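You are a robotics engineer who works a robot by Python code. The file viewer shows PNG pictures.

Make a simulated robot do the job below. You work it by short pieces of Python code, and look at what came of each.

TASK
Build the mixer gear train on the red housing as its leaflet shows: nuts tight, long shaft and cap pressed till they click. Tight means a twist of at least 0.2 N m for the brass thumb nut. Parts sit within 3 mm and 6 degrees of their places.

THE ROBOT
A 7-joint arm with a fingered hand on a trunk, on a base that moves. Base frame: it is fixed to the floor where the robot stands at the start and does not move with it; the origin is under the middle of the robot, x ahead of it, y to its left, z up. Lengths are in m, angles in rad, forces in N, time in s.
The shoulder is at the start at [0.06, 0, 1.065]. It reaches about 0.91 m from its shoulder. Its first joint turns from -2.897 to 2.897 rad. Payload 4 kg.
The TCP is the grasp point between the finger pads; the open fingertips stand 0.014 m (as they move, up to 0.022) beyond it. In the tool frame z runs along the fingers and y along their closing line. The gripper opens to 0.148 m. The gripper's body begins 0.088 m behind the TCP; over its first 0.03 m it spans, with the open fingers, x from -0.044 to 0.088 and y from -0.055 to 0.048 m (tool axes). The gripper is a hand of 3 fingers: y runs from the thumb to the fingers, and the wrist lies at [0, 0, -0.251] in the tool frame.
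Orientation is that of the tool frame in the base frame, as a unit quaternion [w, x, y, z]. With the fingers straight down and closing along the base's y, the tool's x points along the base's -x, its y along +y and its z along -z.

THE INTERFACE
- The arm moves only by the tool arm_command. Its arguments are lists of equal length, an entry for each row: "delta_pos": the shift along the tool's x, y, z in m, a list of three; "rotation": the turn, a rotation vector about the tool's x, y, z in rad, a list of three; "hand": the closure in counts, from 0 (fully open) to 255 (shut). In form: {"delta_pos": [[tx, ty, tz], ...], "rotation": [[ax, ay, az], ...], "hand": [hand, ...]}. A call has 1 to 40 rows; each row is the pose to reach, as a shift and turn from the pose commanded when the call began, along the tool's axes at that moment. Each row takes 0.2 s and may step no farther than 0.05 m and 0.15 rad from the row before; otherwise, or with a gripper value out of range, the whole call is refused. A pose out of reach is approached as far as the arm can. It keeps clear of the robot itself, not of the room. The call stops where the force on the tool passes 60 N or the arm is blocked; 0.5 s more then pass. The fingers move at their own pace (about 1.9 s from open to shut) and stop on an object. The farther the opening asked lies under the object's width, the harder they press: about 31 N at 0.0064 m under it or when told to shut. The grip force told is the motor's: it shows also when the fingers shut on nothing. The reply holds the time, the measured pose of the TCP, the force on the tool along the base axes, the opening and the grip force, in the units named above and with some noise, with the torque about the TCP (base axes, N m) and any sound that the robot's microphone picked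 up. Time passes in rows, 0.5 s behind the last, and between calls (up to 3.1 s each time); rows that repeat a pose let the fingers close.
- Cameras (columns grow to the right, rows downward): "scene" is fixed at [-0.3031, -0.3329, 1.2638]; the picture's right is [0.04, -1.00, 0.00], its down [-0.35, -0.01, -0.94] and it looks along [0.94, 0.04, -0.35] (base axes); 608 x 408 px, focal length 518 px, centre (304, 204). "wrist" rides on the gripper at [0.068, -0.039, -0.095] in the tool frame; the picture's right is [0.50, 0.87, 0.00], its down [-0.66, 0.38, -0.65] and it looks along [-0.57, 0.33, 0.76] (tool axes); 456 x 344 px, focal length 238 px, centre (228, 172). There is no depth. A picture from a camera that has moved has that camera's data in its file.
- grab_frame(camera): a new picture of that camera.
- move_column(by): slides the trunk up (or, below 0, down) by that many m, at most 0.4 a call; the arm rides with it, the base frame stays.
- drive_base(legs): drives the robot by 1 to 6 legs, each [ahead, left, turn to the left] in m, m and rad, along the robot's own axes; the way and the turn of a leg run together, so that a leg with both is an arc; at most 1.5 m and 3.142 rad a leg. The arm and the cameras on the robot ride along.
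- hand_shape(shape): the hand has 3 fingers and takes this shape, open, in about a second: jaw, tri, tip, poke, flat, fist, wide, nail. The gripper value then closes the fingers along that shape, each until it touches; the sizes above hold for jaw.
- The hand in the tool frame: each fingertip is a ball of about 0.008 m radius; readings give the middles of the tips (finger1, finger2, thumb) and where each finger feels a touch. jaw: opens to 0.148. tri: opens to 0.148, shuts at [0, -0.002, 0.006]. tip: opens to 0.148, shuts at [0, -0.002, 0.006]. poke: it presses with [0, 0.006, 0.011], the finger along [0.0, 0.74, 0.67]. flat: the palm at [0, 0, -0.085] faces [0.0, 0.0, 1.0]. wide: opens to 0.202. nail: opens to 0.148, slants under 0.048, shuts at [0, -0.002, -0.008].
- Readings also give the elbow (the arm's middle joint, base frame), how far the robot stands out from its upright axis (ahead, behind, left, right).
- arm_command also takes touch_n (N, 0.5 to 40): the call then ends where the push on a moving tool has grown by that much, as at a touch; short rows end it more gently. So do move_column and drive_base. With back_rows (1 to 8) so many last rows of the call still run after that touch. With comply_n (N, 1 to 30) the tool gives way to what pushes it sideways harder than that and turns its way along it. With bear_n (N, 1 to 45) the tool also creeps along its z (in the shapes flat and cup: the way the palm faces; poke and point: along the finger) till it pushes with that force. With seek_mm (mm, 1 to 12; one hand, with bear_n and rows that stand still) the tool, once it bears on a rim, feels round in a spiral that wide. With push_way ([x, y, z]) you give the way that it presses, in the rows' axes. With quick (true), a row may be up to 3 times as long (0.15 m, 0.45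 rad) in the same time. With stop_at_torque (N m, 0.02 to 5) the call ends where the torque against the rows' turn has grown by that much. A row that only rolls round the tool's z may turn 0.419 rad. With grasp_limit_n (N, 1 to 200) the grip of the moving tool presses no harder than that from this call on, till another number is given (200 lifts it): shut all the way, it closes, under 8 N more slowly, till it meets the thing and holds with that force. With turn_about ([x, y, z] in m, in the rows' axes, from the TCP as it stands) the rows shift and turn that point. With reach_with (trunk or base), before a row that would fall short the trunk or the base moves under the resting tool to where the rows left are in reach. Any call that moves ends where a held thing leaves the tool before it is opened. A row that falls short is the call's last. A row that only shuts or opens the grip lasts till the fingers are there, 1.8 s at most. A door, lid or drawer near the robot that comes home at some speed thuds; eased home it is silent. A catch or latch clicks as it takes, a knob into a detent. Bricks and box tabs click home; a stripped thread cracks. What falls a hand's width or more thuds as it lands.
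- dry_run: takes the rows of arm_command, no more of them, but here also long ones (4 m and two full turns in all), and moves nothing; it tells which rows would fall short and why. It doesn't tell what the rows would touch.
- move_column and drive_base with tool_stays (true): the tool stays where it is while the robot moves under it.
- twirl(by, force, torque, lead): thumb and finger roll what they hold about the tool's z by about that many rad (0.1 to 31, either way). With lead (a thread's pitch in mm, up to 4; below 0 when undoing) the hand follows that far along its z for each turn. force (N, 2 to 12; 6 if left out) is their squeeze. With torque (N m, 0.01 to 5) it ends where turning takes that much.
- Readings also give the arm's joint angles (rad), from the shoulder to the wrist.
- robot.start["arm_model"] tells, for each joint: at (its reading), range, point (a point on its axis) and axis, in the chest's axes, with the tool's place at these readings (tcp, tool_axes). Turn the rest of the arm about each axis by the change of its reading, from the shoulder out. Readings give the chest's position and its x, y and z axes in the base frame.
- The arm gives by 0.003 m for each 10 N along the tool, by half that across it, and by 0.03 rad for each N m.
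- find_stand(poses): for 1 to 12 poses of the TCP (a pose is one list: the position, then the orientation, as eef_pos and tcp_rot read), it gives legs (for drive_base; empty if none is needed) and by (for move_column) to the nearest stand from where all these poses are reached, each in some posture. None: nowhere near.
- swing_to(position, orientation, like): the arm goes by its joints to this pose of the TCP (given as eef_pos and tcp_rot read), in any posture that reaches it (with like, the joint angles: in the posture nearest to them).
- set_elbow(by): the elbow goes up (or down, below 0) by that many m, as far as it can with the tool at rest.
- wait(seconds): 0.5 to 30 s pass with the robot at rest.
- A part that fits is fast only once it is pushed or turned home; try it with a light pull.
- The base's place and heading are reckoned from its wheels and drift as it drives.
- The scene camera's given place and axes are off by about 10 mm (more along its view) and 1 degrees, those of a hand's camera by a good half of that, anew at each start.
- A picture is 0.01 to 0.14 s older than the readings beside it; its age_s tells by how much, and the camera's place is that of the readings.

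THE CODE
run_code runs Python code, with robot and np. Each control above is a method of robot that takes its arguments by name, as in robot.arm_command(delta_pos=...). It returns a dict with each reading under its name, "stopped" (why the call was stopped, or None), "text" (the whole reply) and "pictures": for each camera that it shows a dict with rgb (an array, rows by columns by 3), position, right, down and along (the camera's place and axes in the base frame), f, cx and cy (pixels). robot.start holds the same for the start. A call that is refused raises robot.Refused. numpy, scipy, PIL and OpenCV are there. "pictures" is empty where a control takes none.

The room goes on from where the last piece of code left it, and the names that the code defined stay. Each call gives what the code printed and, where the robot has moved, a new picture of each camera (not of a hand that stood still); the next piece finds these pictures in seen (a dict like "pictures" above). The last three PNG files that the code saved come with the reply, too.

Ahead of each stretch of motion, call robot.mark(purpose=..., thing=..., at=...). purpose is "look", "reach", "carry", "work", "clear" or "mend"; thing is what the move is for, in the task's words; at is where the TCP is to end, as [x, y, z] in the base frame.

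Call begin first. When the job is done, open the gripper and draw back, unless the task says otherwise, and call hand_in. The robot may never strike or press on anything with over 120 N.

Request:
begin()

```text
The code runs in /workdir/runs/start0.
t: 0.0
eef_pos: [0.1788, -0.2695, 1.1021]
tcp_rot: [0.0, 0.0, 1.0, 0.0]
ft_force: [1.5, 0.6, 0.8]
torque: [-0.02, -0.03, -0.04]
gripper_width: 0.1478
gripper_force: 0.1
shape: jaw
fingertips: [[0.0708, 0.0415, 0.0063], [-0.0713, 0.0409, 0.0058], [-0.0001, -0.0814, 0.0061]]
joint angles: [-0.178, -0.456, -0.991, 2.025, -0.382, 1.393, -2.262]
elbow: [-0.0623, -0.0527, 1.3765]
trunk travel left (down, up): [-0.5, 0.09]
robot x, y, heading: [0.0014, 0.0015, 0.001]
stands out: [0.261, 0.285, 0.312, 0.361]
chest position: [0.0003, -0.0008, 1.0653]
chest axes: [[1.0, 0.0, 0.0001], [0.0, 1.0, 0.0], [-0.0001, 0.0, 1.0]]
at 0 s; pictures: scene, wrist
```

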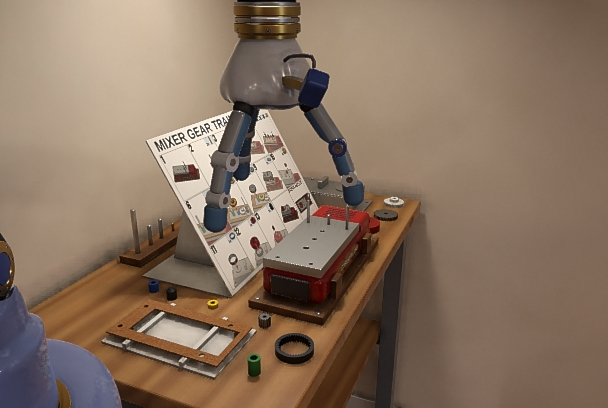

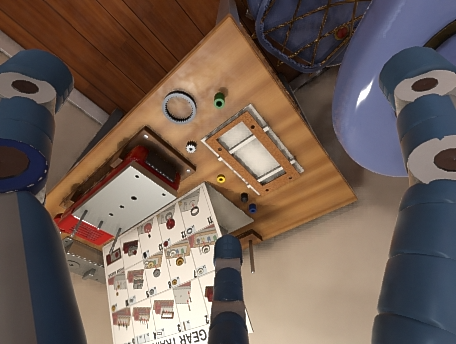

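```python
import numpy as np, cv2, json
from PIL import Image
s=robot.start
for k,v in s.items():
    if k!='pictures': print(k, v)
for c,p in s['pictures'].items():
    print(c,{k:(v if k!='rgb' else v.shape) for k,v in p.items()})
def save(img,name,scale=1,box=None):
    im=Image.fromarray(np.asarray(img).astype(np.uint8))
    if box: im=im.crop(box)
    im=im.resize((int(im.width*scale),int(im.height*scale)),Image.LANCZOS)
    im.save(name)
save(s['pictures']['scene']['rgb'],'a.png',4,(90,90,430,400))
save(s['pictures']['wrist']['rgb'],'b.png',3)
import os; print(os.getcwd())
```

```text
stopped None
text t: 0.0
eef_pos: [0.1788, -0.2695, 1.1021]
tcp_rot: [0.0, 0.0, 1.0, 0.0]
ft_force: [1.5, 0.6, 0.8]
torque: [-0.02, -0.03, -0.04]
gripper_width: 0.1478
gripper_force: 0.1
shape: jaw
fingertips: [[0.0708, 0.0415, 0.0063], [-0.0713, 0.0409, 0.0058], [-0.0001, -0.0814, 0.0061]]
joint angles: [-0.178, -0.456, -0.991, 2.025, -0.382, 1.393, -2.262]
elbow: [-0.0623, -0.0527, 1.3765]
trunk travel left (down, up): [-0.5, 0.09]
robot x, y, heading: [0.0014, 0.0015, 0.001]
stands out: [0.261, 0.285, 0.312, 0.361]
chest position: [0.0003, -0.0008, 1.0653]
chest axes: [[1.0, 0.0, 0.0001], [0.0, 1.0, 0.0], [-0.0001, 0.0, 1.0]]
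t 0.0
eef_pos [0.1788, -0.2695, 1.1021]
tcp_rot [0.0, 0.0, 1.0, 0.0]
ft_force [1.5, 0.6, 0.8]
torque [-0.02, -0.03, -0.04]
gripper_width 0.1478
gripper_force 0.1
shape jaw
fingertips [[0.0708, 0.0415, 0.0063], [-0.0713, 0.0409, 0.0058], [-0.0001, -0.0814, 0.0061]]
joint angles [-0.178, -0.456, -0.991, 2.025, -0.382, 1.393, -2.262]
elbow [-0.0623, -0.0527, 1.3765]
trunk travel left (down, up) [-0.5, 0.09]
robot x, y, heading [0.0014, 0.0015, 0.001]
stands out [0.261, 0.285, 0.312, 0.361]
chest position [0.0003, -0.0008, 1.0653]
chest axes [[1.0, 0.0, 0.0001], [0.0, 1.0, 0.0], [-0.0001, 0.0, 1.0]]
arm_model {'at': [-0.17802, -0.45501, -0.99082, 2.02493, -0.38293, 1.39225, -2.26212], 'range': [[-2.86234, 2.86234], [-1.46608, 2.05949], [-2.56563, 2.56563], [0.03491, 2.56563], [-2.86234, 2.86234], [-2.00713, 2.00713], [-3.00197, 3.00197]], 'point': [[0.0601, 0.0, -0.1617], [0.0601, 0.0, 0.0002], [0.0164, -0.0079, 0.0909], [-0.0624, -0.0531, 0.3113], [0.012, -0.1324, 0.3263], [0.1787, -0.2703, 0.2872], [0.1787, -0.2703, 0.2172]], 'axis': [[-0.0001, 0.0, -1.0], [-0.1771, 0.9842, 0.0], [-0.4325, -0.0778, 0.8983], [0.6425, 0.6724, 0.3676], [0.7582, -0.6273, -0.1777], [0.6375, 0.7705, 0.0], [-0.0001, 0.0001, -1.0]], 'slides': [False, False, False, False, False, False, False], 'tcp': [0.1787, -0.2703, 0.0365], 'tool_axes': [[-1.0, 0.0, 0.0001], [0.0, 1.0, 0.0001], [-0.0001, 0.0001, -1.0]]}
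scene {'position': array([-0.3031, -0.3329,  1.2638]), 'right': array([ 0.0413, -0.9991,  0.    ]), 'down': array([-0.3504, -0.0145, -0.9365]), 'along': array([ 0.9357,  0.0386, -0.3507]), 'f': 517.5, 'cx': 304.0, 'cy': 204.0, 'age_s': 0.112, 'rgb': (408, 608, 3)}
wrist {'position': array([ 0.1122, -0.3086,  1.1948]), 'right': array([-0.501 ,  0.8654,  0.0009]), 'down': array([0.6559, 0.379 , 0.6529]), 'along': array([ 0.5646,  0.3278, -0.7574]), 'f': 237.5, 'cx': 228.0, 'cy': 172.0, 'age_s': 0.111, 'rgb': (344, 456, 3)}
/workdir/runs/start0
at 0 s; pictures: a.png, b.png
```

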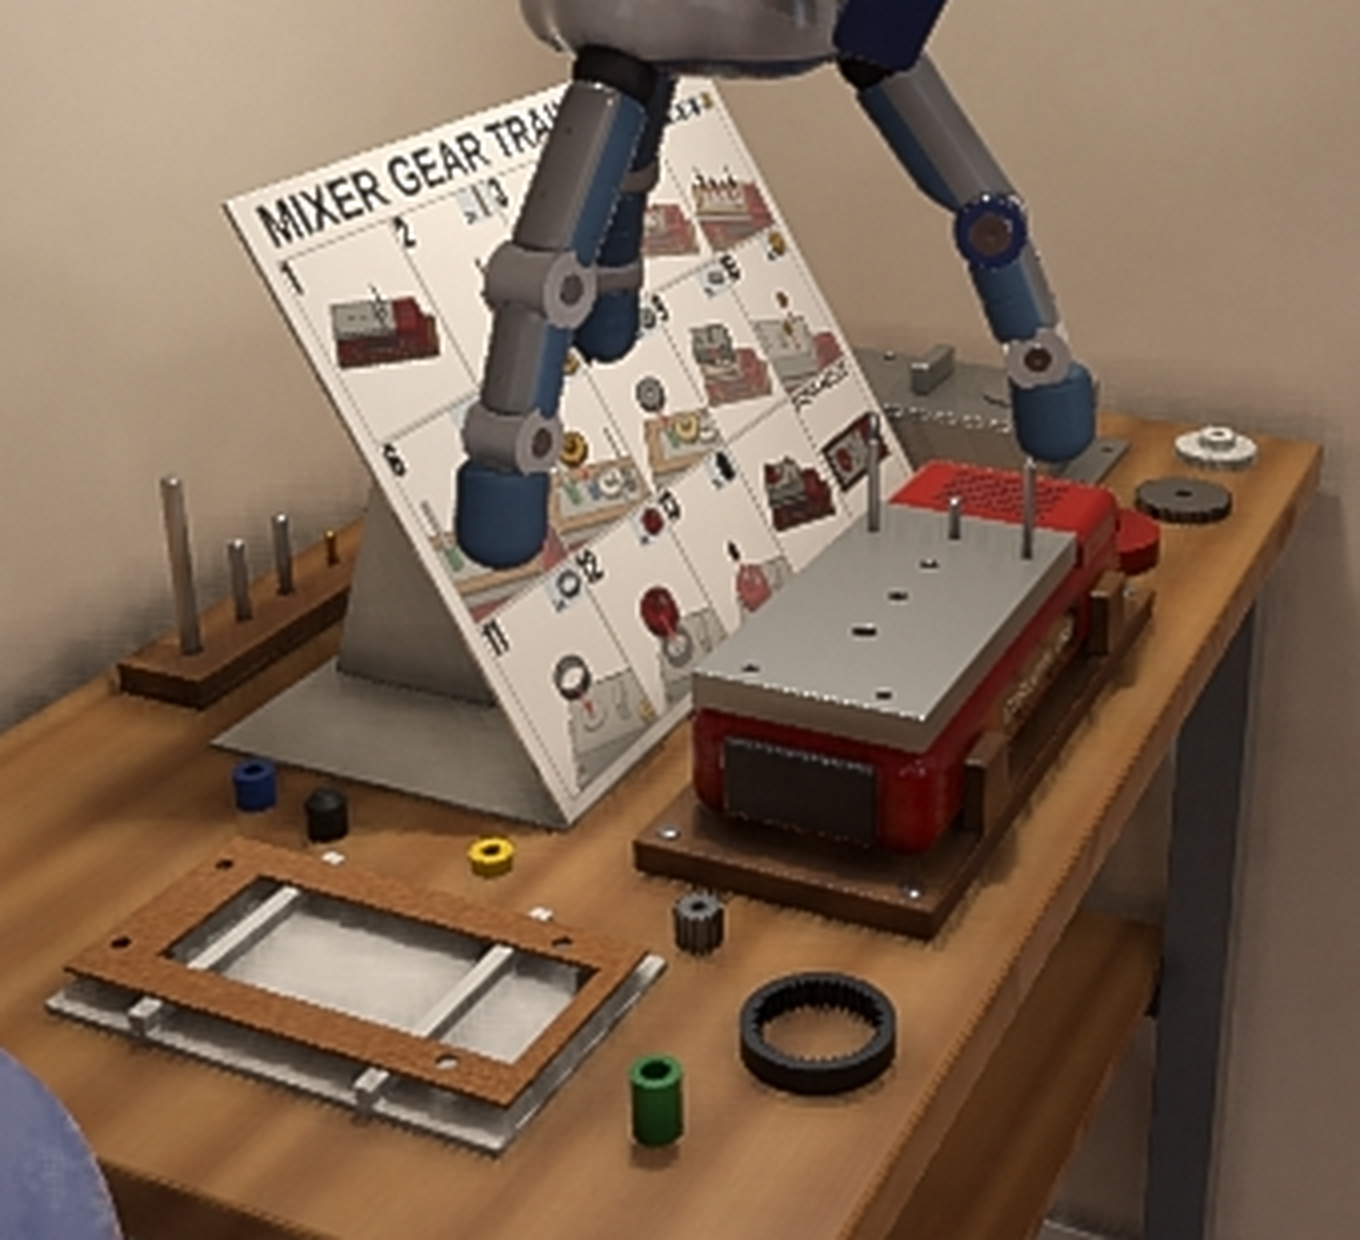

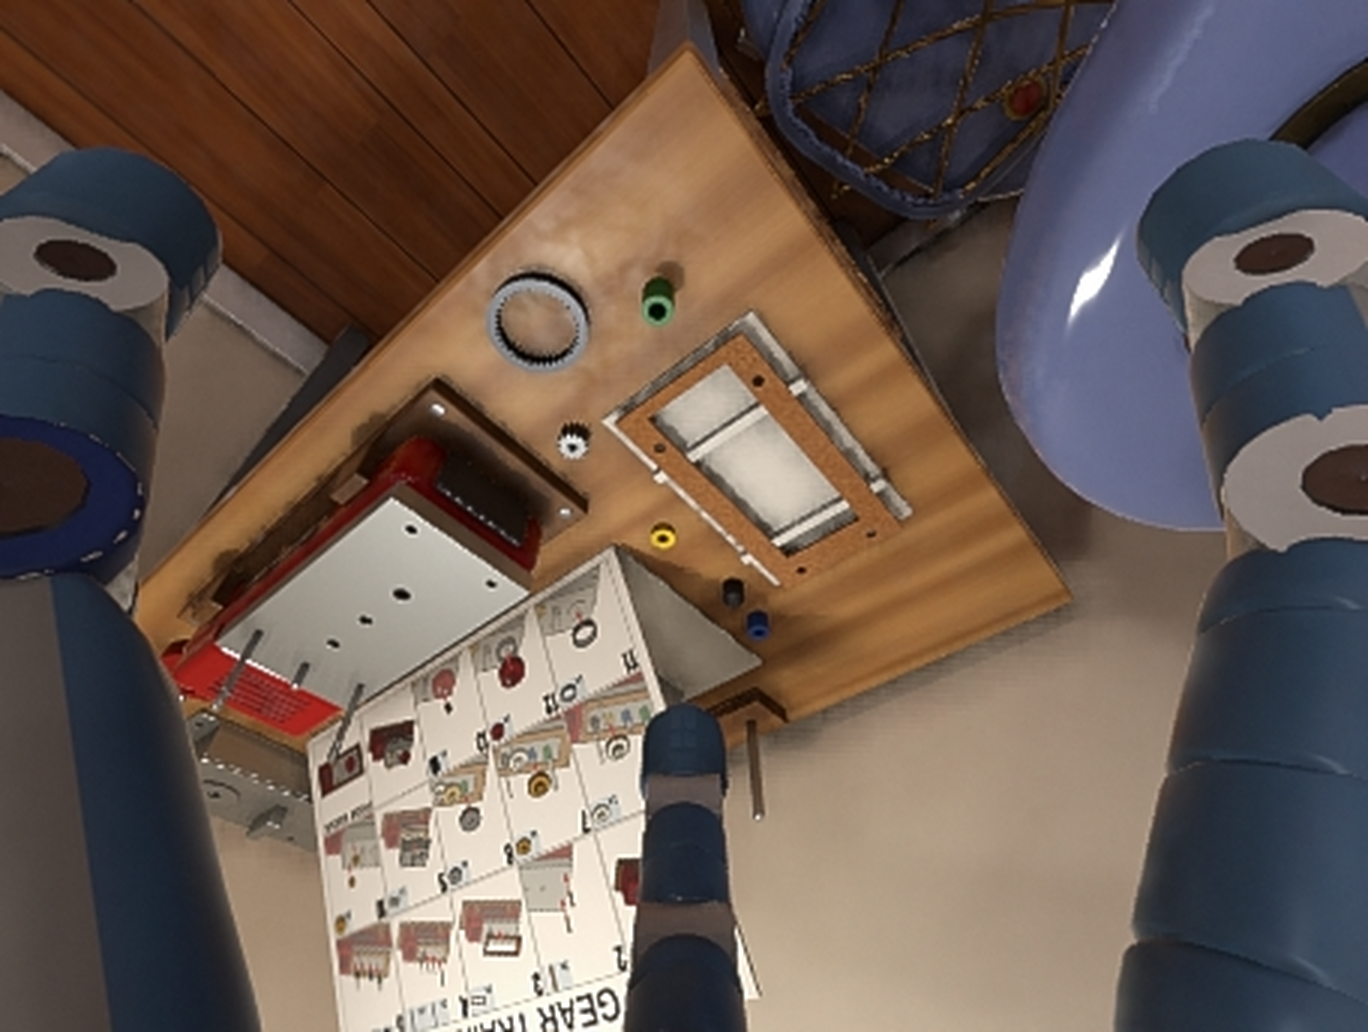

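```python
from scipy.spatial.transform import Rotation as Rot
np.set_printoptions(precision=4,suppress=True,linewidth=160)
def ray(p,u,v):
    d=np.array(p['along'])+np.array(p['right'])*(u-p['cx'])/p['f']+np.array(p['down'])*(v-p['cy'])/p['f']
    return np.array(p['position']),d/np.linalg.norm(d)
def proj(p,X):
    X=np.asarray(X,float)-np.array(p['position'])
    z=X@np.array(p['along'])
    return np.stack([p['cx']+p['f']*(X@np.array(p['right']))/z,p['cy']+p['f']*(X@np.array(p['down']))/z],-1)
def tri(obs):
    A=np.zeros((3,3));b=np.zeros(3);R=[]
    for p,u,v in obs:
        o,d=ray(p,u,v);M=np.eye(3)-np.outer(d,d);A+=M;b+=M@o;R.append((o,M))
    X=np.linalg.solve(A,b)
    return X,[round(float(np.linalg.norm(M@(X-o))),4) for o,M in R]
def onz(p,u,v,z):
    o,d=ray(p,u,v);return o+d*(z-o[2])/d[2]
S0=s['pictures']['scene'];W0=s['pictures']['wrist']
pts={'green':((657,1068),(657,310)),'yellow':((491,850),(663,537)),'blue':((254,768),(758,631)),'black':((326,797),(733,597)),
'pinion':((699,905),(572,446)),'ring':((818,1012),(535,325)),'holeL':((864,631),(402,594)),'hole2':((898,596),(366,620)),'hole3':((929,564),(333,644)),
'dowA':((751,668),(491,583)),'dowB':((884,694),(411,529)),'screw1':((670,832),(565,512)),'screw2':((913,892),(438,409)),'longtop':((171,481),(758,817)),
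'leafBL':((569,825),(612,548)),'leafTL':((225,203),(762,995)),'tray1':((497,1148),(752,313)),'tray2':((48,1003),(910,512)),'gh1':((447,1061),(758,381)),'gh2':((562,941),(659,448)),'gh3':((121,942),(871,535)),'gh4':((224,864),(801,570)),
'stud1':((1028,556),(258,633)),'stud2':((874,530),(359,686))}
for k,(a,b) in pts.items():
    print(k,*tri([(S0,90+a[0]/4-.5,90+a[1]/4-.5),(W0,b[0]/3-.5,b[1]/3-.5)]))
g=robot.grab_frame(camera='scene'); print(g.keys()); print(g['text'] if 'text' in g else None)
```

```text
green [ 0.2603 -0.2417  0.8379] [0.0019, 0.0019]
yellow [ 0.4079 -0.1561  0.8287] [0.0012, 0.0012]
blue [ 0.447  -0.0506  0.841 ] [0.0001, 0.0001]
black [ 0.4248 -0.0872  0.8409] [0.0001, 0.0001]
pinion [ 0.3676 -0.2433  0.8313] [0.0018, 0.0018]
ring [ 0.3056 -0.2928  0.8286] [0.001, 0.001]
holeL [ 0.4764 -0.3006  0.8948] [0.0026, 0.0026]
hole2 [ 0.5122 -0.3139  0.8946] [0.0027, 0.0027]
hole3 [ 0.5481 -0.3268  0.8941] [0.0028, 0.0028]
dowA [ 0.4372 -0.2572  0.8967] [0.0026, 0.0026]
dowB [ 0.4225 -0.3108  0.8932] [0.0024, 0.0024]
screw1 [ 0.4177 -0.2259  0.8328] [0.0019, 0.0019]
screw2 [ 0.3871 -0.3237  0.8262] [0.002, 0.002]
longtop [0.5495 0.0104 0.9279] [0.0007, 0.0007]
leafBL [ 0.4417 -0.1803  0.8211] [0.0021, 0.0021]
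leafTL [ 0.4653 -0.0579  1.0763] [0.0003, 0.0003]
tray1 [ 0.2434 -0.191   0.8181] [0.0019, 0.0019]
tray2 [ 0.3078 -0.0181  0.8232] [0.0006, 0.0006]
gh1 [ 0.2723 -0.1688  0.83  ] [0.002, 0.002]
gh2 [ 0.3416 -0.1959  0.8316] [0.0017, 0.0017]
gh3 [ 0.3306 -0.0367  0.8344] [0.0013, 0.0013]
gh4 [ 0.3803 -0.059   0.8367] [0.0007, 0.0007]
stud1 [ 0.5686 -0.3721  0.8895] [0.0027, 0.0027]
stud2 [ 0.582  -0.301   0.8964] [0.0028, 0.0028]
dict_keys(['stopped', 'text', 'taken', 'pictures'])
taken
at 0 s; pictures: none, as the robot has not moved
```

```python
def avg(cam,n=8):
    ps=[robot.grab_frame(camera=cam)['pictures'][cam] for i in range(n)]
    p=dict(ps[-1]); p['rgb']=np.mean([q['rgb'].astype(float) for q in ps],0)
    for k in ['position','right','down','along']: p[k]=np.mean([q[k] for q in ps],0)
    p['noise']=float(np.std(ps[0]['rgb'].astype(float)-ps[-1]['rgb'])) if n>1 else 0
    return p
SA=avg('scene');WA=avg('wrist');print(SA['noise'],WA['noise'],WA['position'])
for nm,(u,v) in {'c_front_left':(692,45),'c_back_left':(1070,598),'front':(135,590)}.items(): print(nm,onz(W0,u/3,v/3,0.815))
for nm,(u,v,z) in {'white':(1216,448,.825),'grey':(1183,497,.825),'red':(1130,530,.83),'farcorner':(1322,447,.815),'cover':(930,380,.87),'brass':(331,548,.85)}.items(): print(nm,onz(S0,90+u/4,90+v/4,z))
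save(SA['rgb'],'a.png',8,(280,160,430,270))
save(SA['rgb'],'b.png',8,(110,190,230,280))
print(robot.wait.__doc__)
```

```text
1.081755227976914 2.1916859772753137 [ 0.1122 -0.3086  1.1948]
c_front_left [ 0.1523 -0.2808  0.815 ]
c_back_left [0.3176 0.1595 0.815 ]
front [ 0.6727 -0.4735  0.815 ]
white [ 0.8907 -0.5037  0.825 ]
grey [ 0.8084 -0.4749  0.825 ]
red [ 0.7455 -0.4392  0.83  ]
farcorner [ 0.9224 -0.5741  0.815 ]
cover [ 0.8797 -0.3286  0.87  ]
brass [ 0.6564 -0.0256  0.85  ]
None
at 0 s; pictures: a.png, b.png
```

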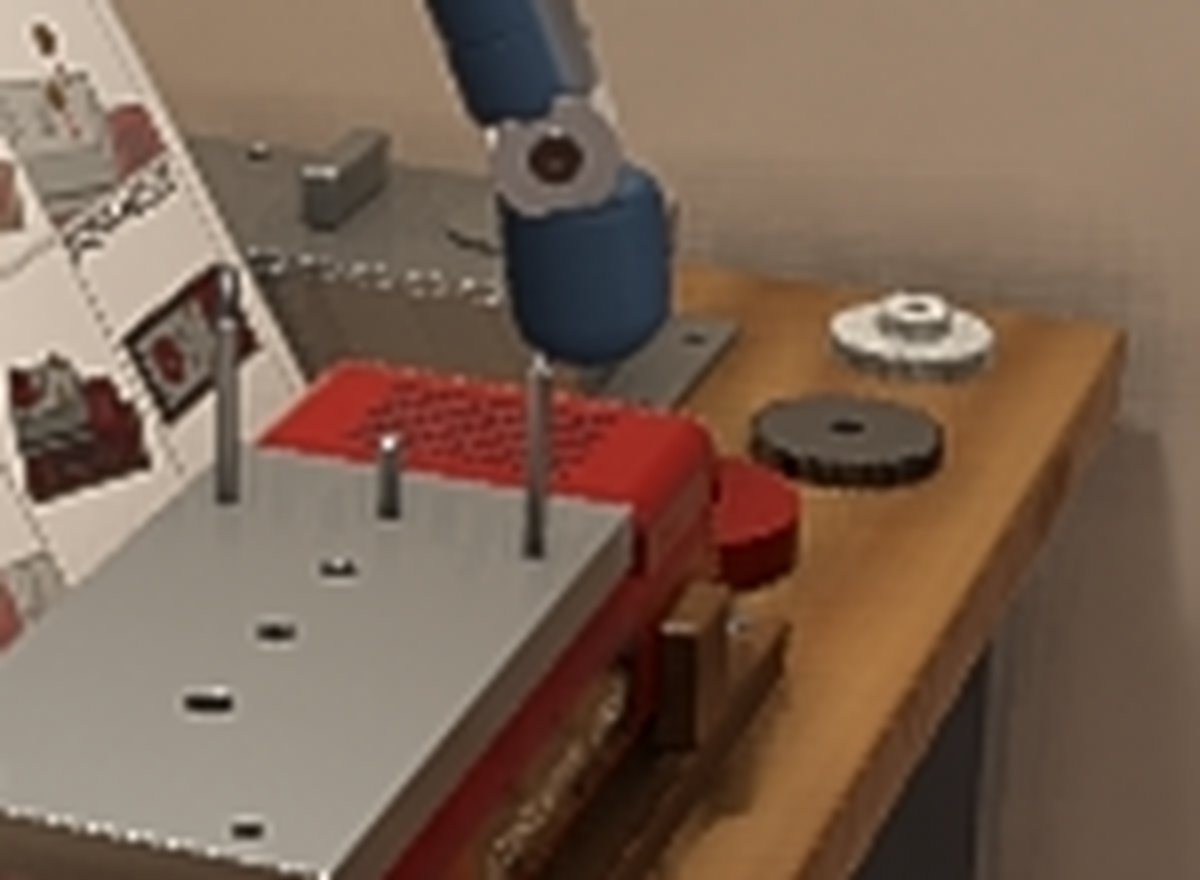

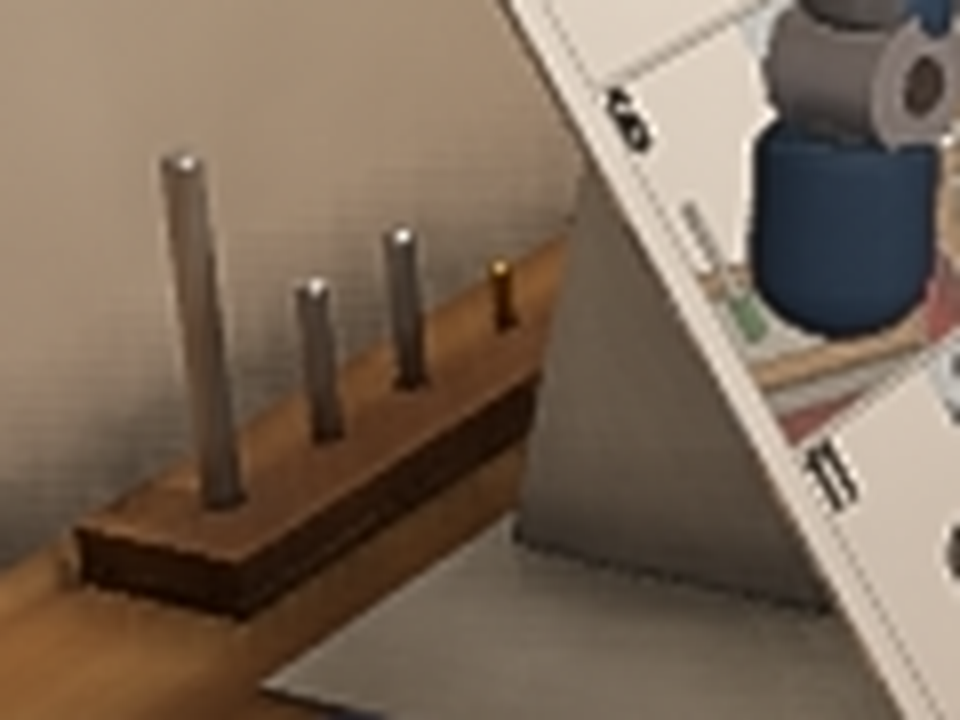

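```python
import pickle
for nm,(u,v) in {'bb1':(870,262),'bb2':(940,215),'bb3':(0,95),'bb4':(330,345),'bb5':(215,265)}.items(): print(nm,onz(W0,u/3,v/3,0.0))
BL=np.array([0.4417,-0.1803,0.8211]);TL=np.array([0.4653,-0.0579,1.0763])
print('BR',onz(W0,305/3,740/3,0.821),'TR',onz(S0,90+716/4,90+78/4,1.0763))
def q2R(q): return Rot.from_quat([q[1],q[2],q[3],q[0]]).as_matrix()
def R2q(R):
    q=Rot.from_matrix(R).as_quat(); return [float(q[3]),float(q[0]),float(q[1]),float(q[2])]
def Rz(a): return Rot.from_euler('z',a,degrees=True).as_matrix()
RD=np.diag([-1.,1,-1])
def down(psi): return Rz(psi)@RD
class St: pass
st=St(); st.p=np.array(s['eef_pos']); st.R=q2R(s['tcp_rot']); st.hand=0; st.last=s
def mkrows(wps,p0=None,R0=None,h0=None,vmax=0.04,wmax=0.12,ease=True,minrows=1,blend=0.03):
    """wps: list of (p,R,hand); returns absolute rows along a corner-rounded path"""
    p0=st.p if p0 is None else p0; R0=st.R if R0 is None else R0; h0=st.hand if h0 is None else h0
    P=[np.array(p0,float)];Rs=[R0];H=[h0]
    for w in wps:
        P.append(np.array(w[0],float) if w[0] is not None else P[-1]);Rs.append(w[1] if len(w)>1 and w[1] is not None else Rs[-1]);H.append(w[2] if len(w)>2 and w[2] is not None else H[-1])
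    L=[max(np.linalg.norm(P[i+1]-P[i])/vmax,Rot.from_matrix(Rs[i].T@Rs[i+1]).magnitude()/wmax,1e-6) for i in range(len(P)-1)]
    C=np.r_[0,np.cumsum(L)];T=C[-1]
    def at(t):
        t=min(max(t,0),T);i=min(np.searchsorted(C,t,side='right')-1,len(L)-1);a=(t-C[i])/L[i]
        rv=Rot.from_matrix(Rs[i].T@Rs[i+1]).as_rotvec()
        return P[i]+a*(P[i+1]-P[i]),Rs[i]@Rot.from_rotvec(a*rv).as_matrix(),H[i]+a*(H[i+1]-H[i])
    n=max(int(np.ceil(T+(1.2 if ease and T>1.0 else 0))),minrows)
    w=np.ones(n)
    if ease and n>=3: w[0]=0.55;w[-1]=0.35
    if ease and n>=6: w[-2]=0.8
    while (w/w.sum()*T).max()>1.15: w=np.insert(w,len(w)//2,1.0)
    ts=np.cumsum(w)/w.sum()*T
    return [at(t) for t in ts]
def rel(rows,p0=None,R0=None):
    p0=st.p if p0 is None else p0; R0=st.R if R0 is None else R0
    return dict(delta_pos=[(R0.T@(p-p0)).tolist() for p,R,h in rows],rotation=[Rot.from_matrix(R0.T@R).as_rotvec().tolist() for p,R,h in rows],hand=[int(round(h)) for p,R,h in rows])
def dry(wps,**k):
    r=robot.dry_run(**rel(mkrows(wps,**k)));print(r['text']);return r
r=dry([((0.56,-0.29,1.03),down(35),0)])
r=dry([((0.62,-0.28,1.01),down(45),0)])
print(r.keys())
```

```text
bb1 [0.3536 0.1966 0.    ]
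bb2 [ 0.2366  0.245  -0.    ]
bb3 [ 0.7994 -1.0678  0.    ]
bb4 [ 0.9694 -0.5609  0.    ]
bb5 [ 0.9144 -0.7625  0.    ]
BR [ 0.8139 -0.3177  0.821 ] TR [ 0.7371 -0.2193  1.0763]
every row is in reach
fingertips at the last pose, as now bent (base frame): [[0.478, -0.298, 1.023], [0.594, -0.216, 1.023], [0.607, -0.358, 1.023]]
every row is in reach
fingertips at the last pose, as now bent (base frame): [[0.541, -0.302, 1.003], [0.641, -0.202, 1.003], [0.678, -0.339, 1.003]]
dict_keys(['stopped', 'text', 'every row is in reach', 'fingertips at the last pose, as now bent (base frame)', 'pictures'])
at 0 s; pictures: scene, wrist
```

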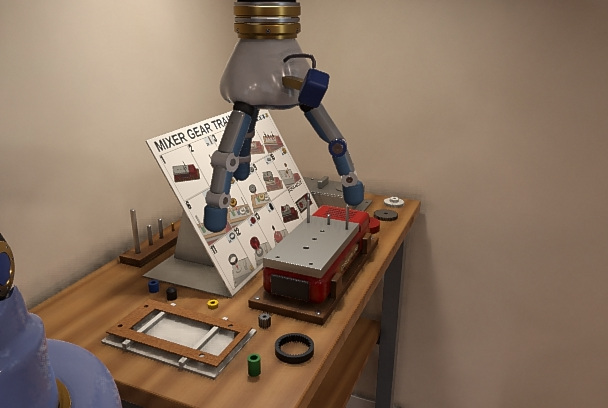

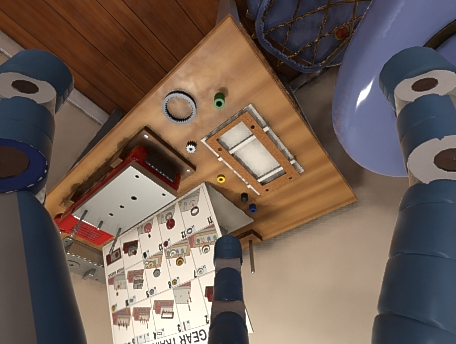

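```python
PICS=[]
def show(r,keys=('t','eef_pos','ft_force','torque','gripper_width','gripper_force')):
    print('stopped:',r['stopped'],'|',' '.join(f"{k}={r[k]}" for k in keys if k in r))
    known={'t','eef_pos','tcp_rot','ft_force','torque','gripper_width','gripper_force','shape','fingertips','joint angles','elbow','trunk travel left (down, up)','robot x, y, heading','stands out','chest position','chest axes'}
    for l in r['text'].split('\n'):
        if l.split(':')[0] not in known: print('   >',l)
def send(rows,quiet=False,**kw):
    r=robot.arm_command(**rel(rows),**kw); st.last=r
    st.hand=rows[-1][2]
    if r['stopped'] or 'bear_n' in kw or 'comply_n' in kw:
        st.p=np.array(r['eef_pos']); st.R=q2R(r['tcp_rot'])
    else: st.p=np.array(rows[-1][0]); st.R=rows[-1][1]
    if not quiet:
        show(r); print('   cmd-meas mm',(rows[-1][0]-np.array(r['eef_pos']))*1000,'rot deg',np.degrees(Rot.from_matrix(rows[-1][1]@q2R(r['tcp_rot']).T).as_rotvec()))
    return r
def go(wps,vmax=0.04,wmax=0.12,ease=True,minrows=1,quiet=False,**kw):
    return send(mkrows(wps,vmax=vmax,wmax=wmax,ease=ease,minrows=minrows),quiet=quiet,**kw)
def snap(name,cam='wrist',n=6):
    p=avg(cam,n); p['name']=name; p['eef']=np.array(st.last['eef_pos']); p['R']=q2R(st.last['tcp_rot']); p['cmd']=(st.p.copy(),st.R.copy()); p['tips']=st.last.get('fingertips'); p['cam']=cam
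    PICS.append(p); PD[name]=p; return p
PD={}
WA.update(name='w0',eef=np.array(s['eef_pos']),R=q2R(s['tcp_rot']),cmd=(st.p.copy(),st.R.copy()),tips=s['fingertips'],cam='wrist');PD['w0']=WA;PICS.append(WA);PD['s0']=SA
robot.mark(purpose='look',thing='leaflet',at=[0.594,-0.271,1.015])
r=go([((0.594,-0.271,1.015),down(40),0)])
print(r['text']); print(r['pictures'].keys())
p=snap('leaf1',n=12); print(p['position'],p['along'])
save(p['rgb'][::-1,::-1],'a.png',3.5)
```

```text
stopped: None | t=3.2 eef_pos=[0.594, -0.2714, 1.0151] ft_force=[-0.2, -0.8, 0.1] torque=[-0.01, -0.02, 0.03] gripper_width=0.1478 gripper_force=0.1
   > joints allow a turn about the tool's z of: [6.109, -0.175]
   cmd-meas mm [ 0.   0.4 -0.1] rot deg [-0.1762 -0.1861 -0.1327]
t: 3.2
eef_pos: [0.594, -0.2714, 1.0151]
tcp_rot: [-0.001, -0.343, 0.939, 0.002]
ft_force: [-0.2, -0.8, 0.1]
torque: [-0.01, -0.02, 0.03]
gripper_width: 0.1478
gripper_force: 0.1
shape: jaw
fingertips: [[0.0708, 0.0415, 0.0063], [-0.0713, 0.0409, 0.0058], [-0.0001, -0.0814, 0.0061]]
joint angles: [0.232, 0.888, -0.597, 0.848, 0.452, 1.51, -2.939]
elbow: [0.3298, -0.082, 1.2552]
joints allow a turn about the tool's z of: [6.109, -0.175]
trunk travel left (down, up): [-0.5, 0.09]
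robot x, y, heading: [0.0014, 0.0015, 0.001]
stands out: [0.658, 0.285, 0.312, 0.376]
chest position: [0.0005, -0.0008, 1.0651]
chest axes: [[1.0, 0.0, -0.0001], [0.0, 1.0, 0.0], [0.0001, 0.0, 1.0]]
dict_keys([])
[ 0.5668 -0.3455  1.1094] [ 0.2206  0.6157 -0.7565]
at 3 s; pictures: scene, wrist, a.png
```

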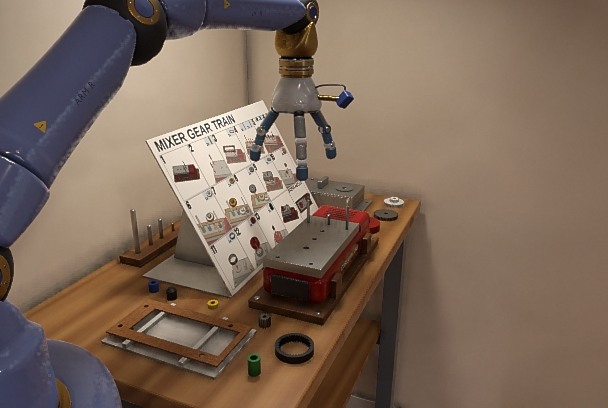

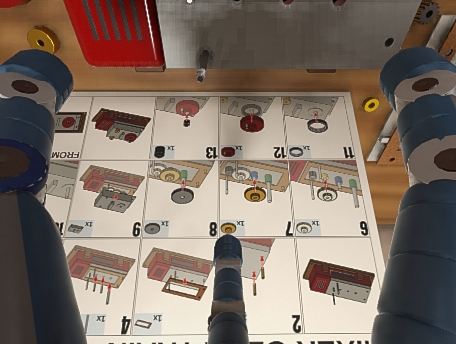

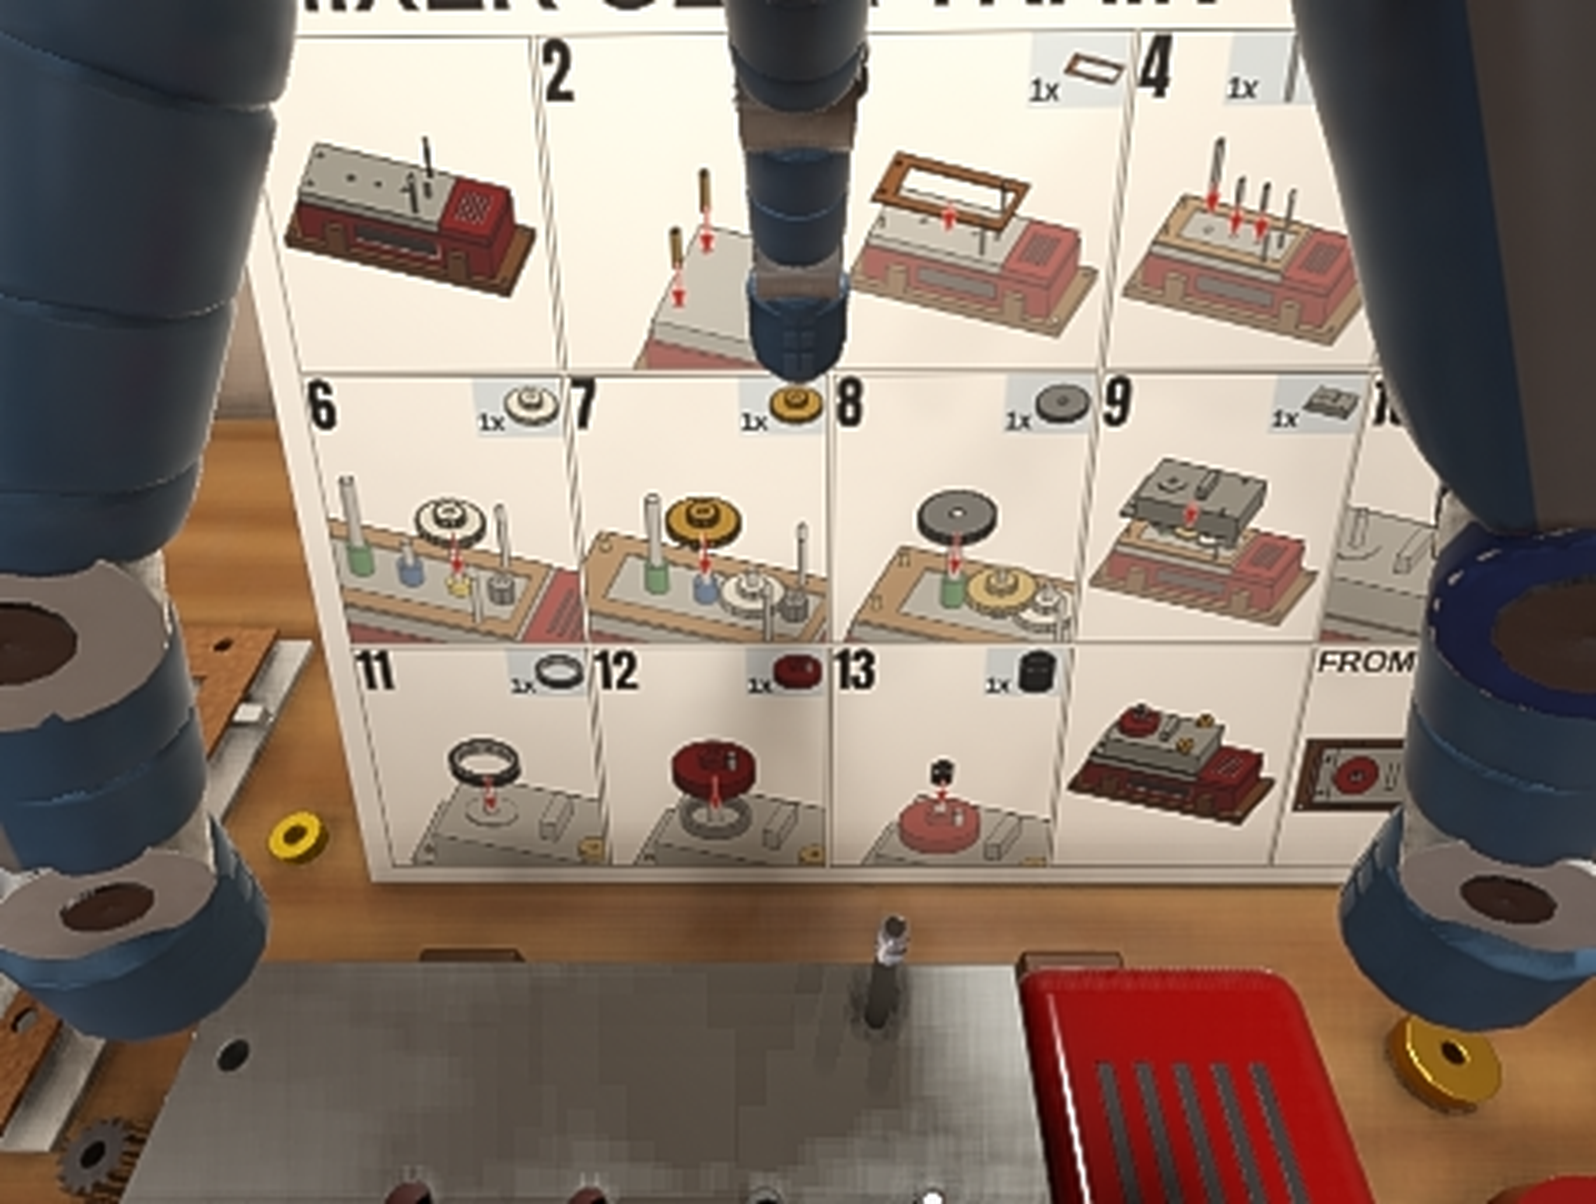

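```python
im=PD['leaf1']['rgb'][::-1,::-1]
save(im,'a.png',8,(230,0,400,110))
save(im,'b.png',8,(85,100,260,190))
save(im,'c.png',8,(230,100,420,255))
```

```text
at 3 s; pictures: a.png, b.png, c.png
```

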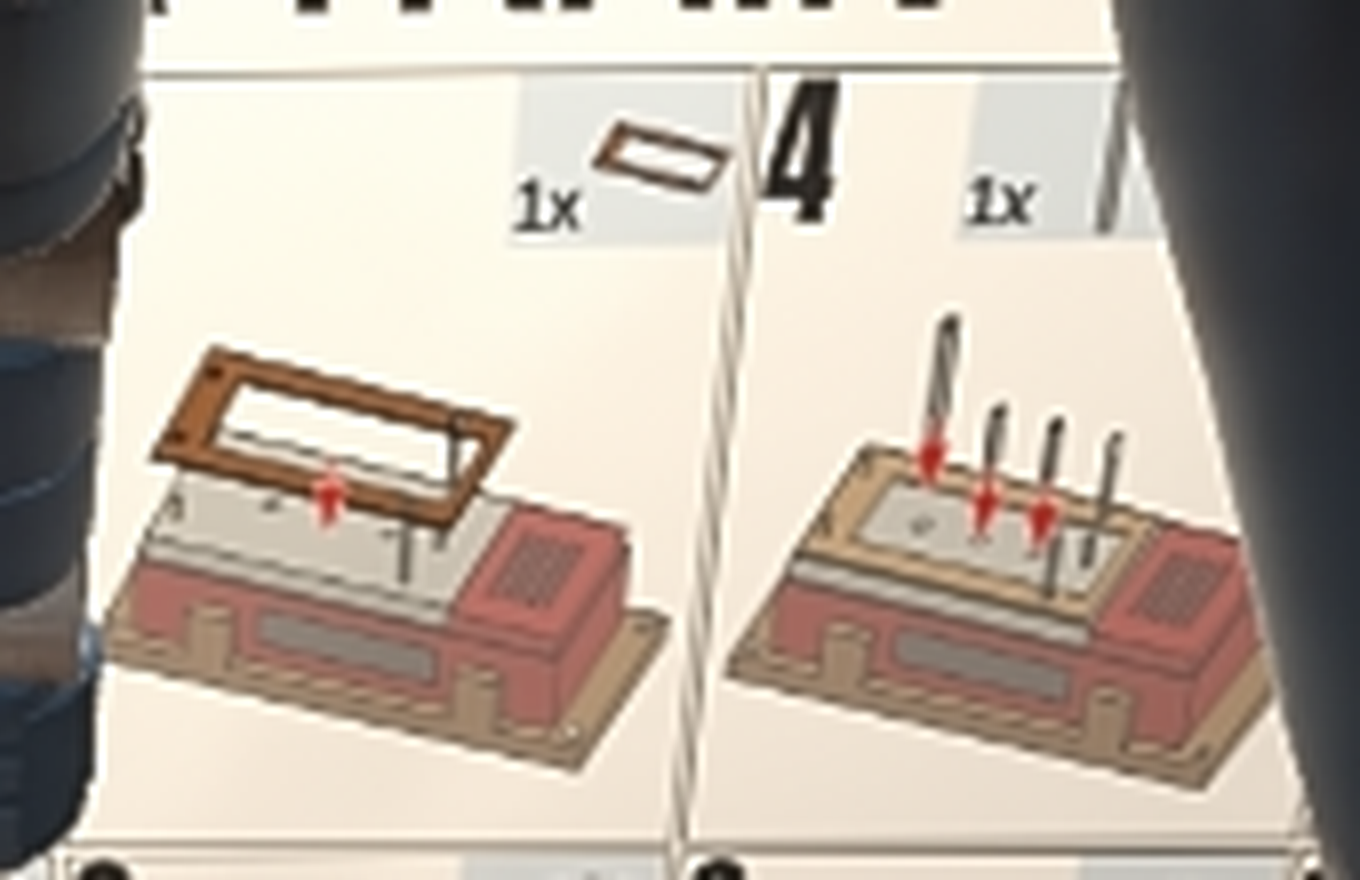

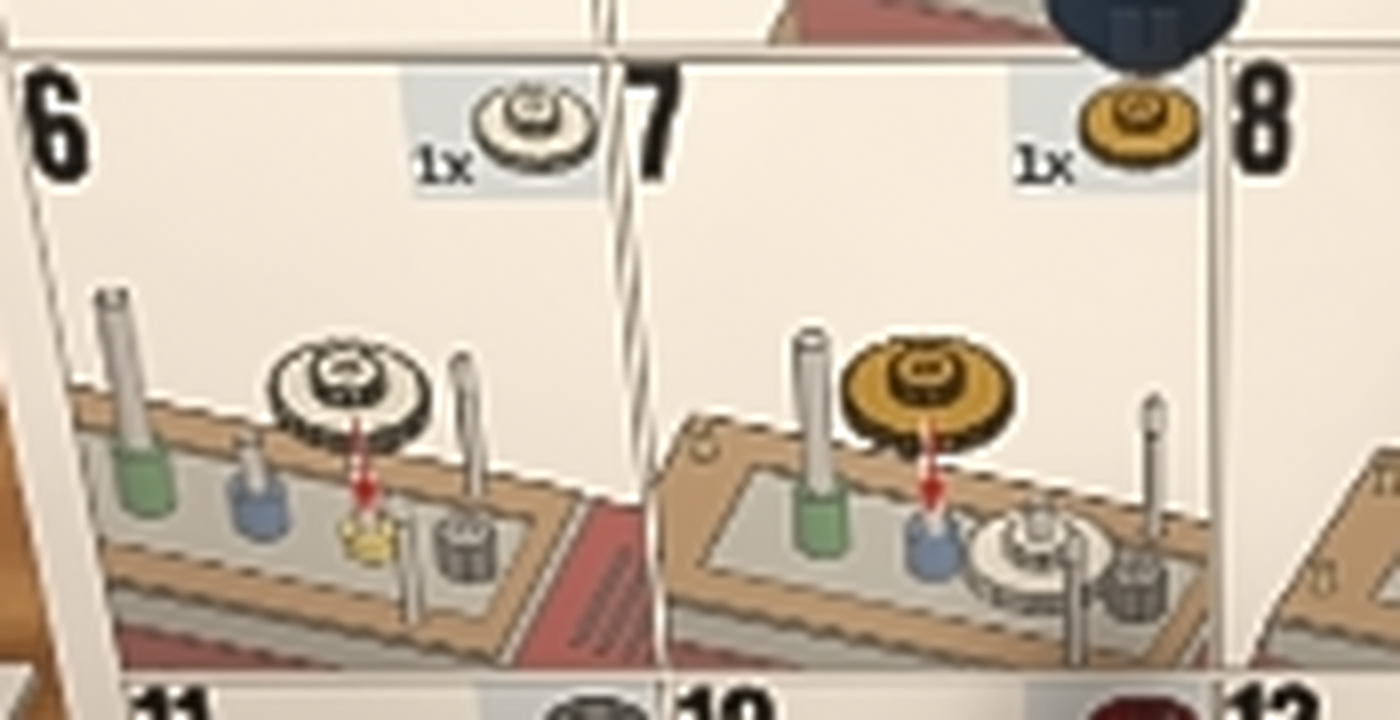

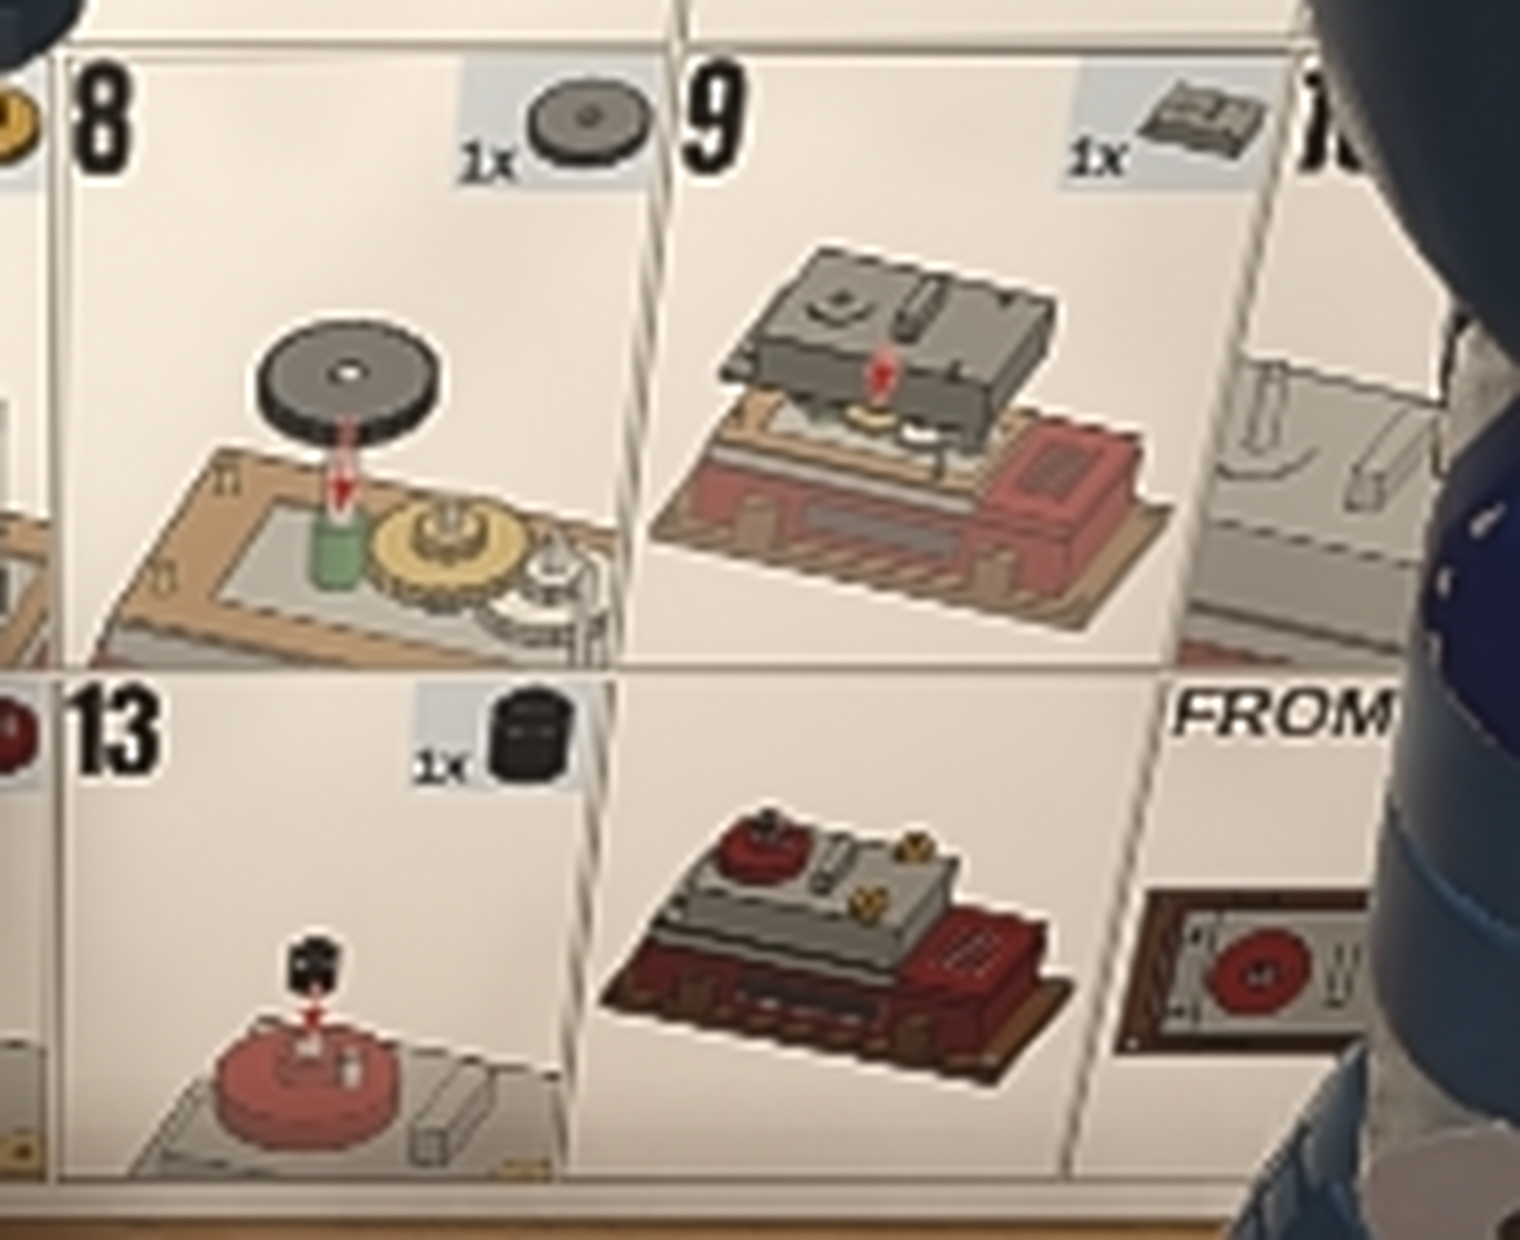

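```python
S1=avg('scene',10);PD['s1']=S1
L1=PD['leaf1']
def fl(x,y,sc=3.5): return 455-(x/sc-.5),343-(y/sc-.5)
print('BL',tri([(S1,90+569/4-.5,90+825/4-.5),(L1,*fl(371,880)),(W0,612/3-.5,548/3-.5)]))
print('yellow',tri([(S1,90+491/4-.5,90+850/4-.5),(L1,*fl(296,836)),(W0,663/3-.5,537/3-.5)]))
print('dowA',tri([(L1,*fl(233,1054)),(W0,491/3-.5,583/3-.5)]))
print('stud',tri([(L1,*fl(878,1020)),(W0,359/3-.5,686/3-.5)]))
save(S1['rgb'],'a.png',7,(130,85,330,305))
```

```text
BL (array([ 0.4581, -0.1756,  0.8078]), [0.0039, 0.0012, 0.0041])
yellow (array([ 0.431 , -0.1479,  0.8092]), [0.0052, 0.002, 0.0059])
dowA (array([ 0.453 , -0.252 ,  0.8826]), [0.0, 0.0])
stud (array([ 0.6051, -0.2982,  0.8814]), [0.0004, 0.0004])
at 3 s; pictures: a.png
```

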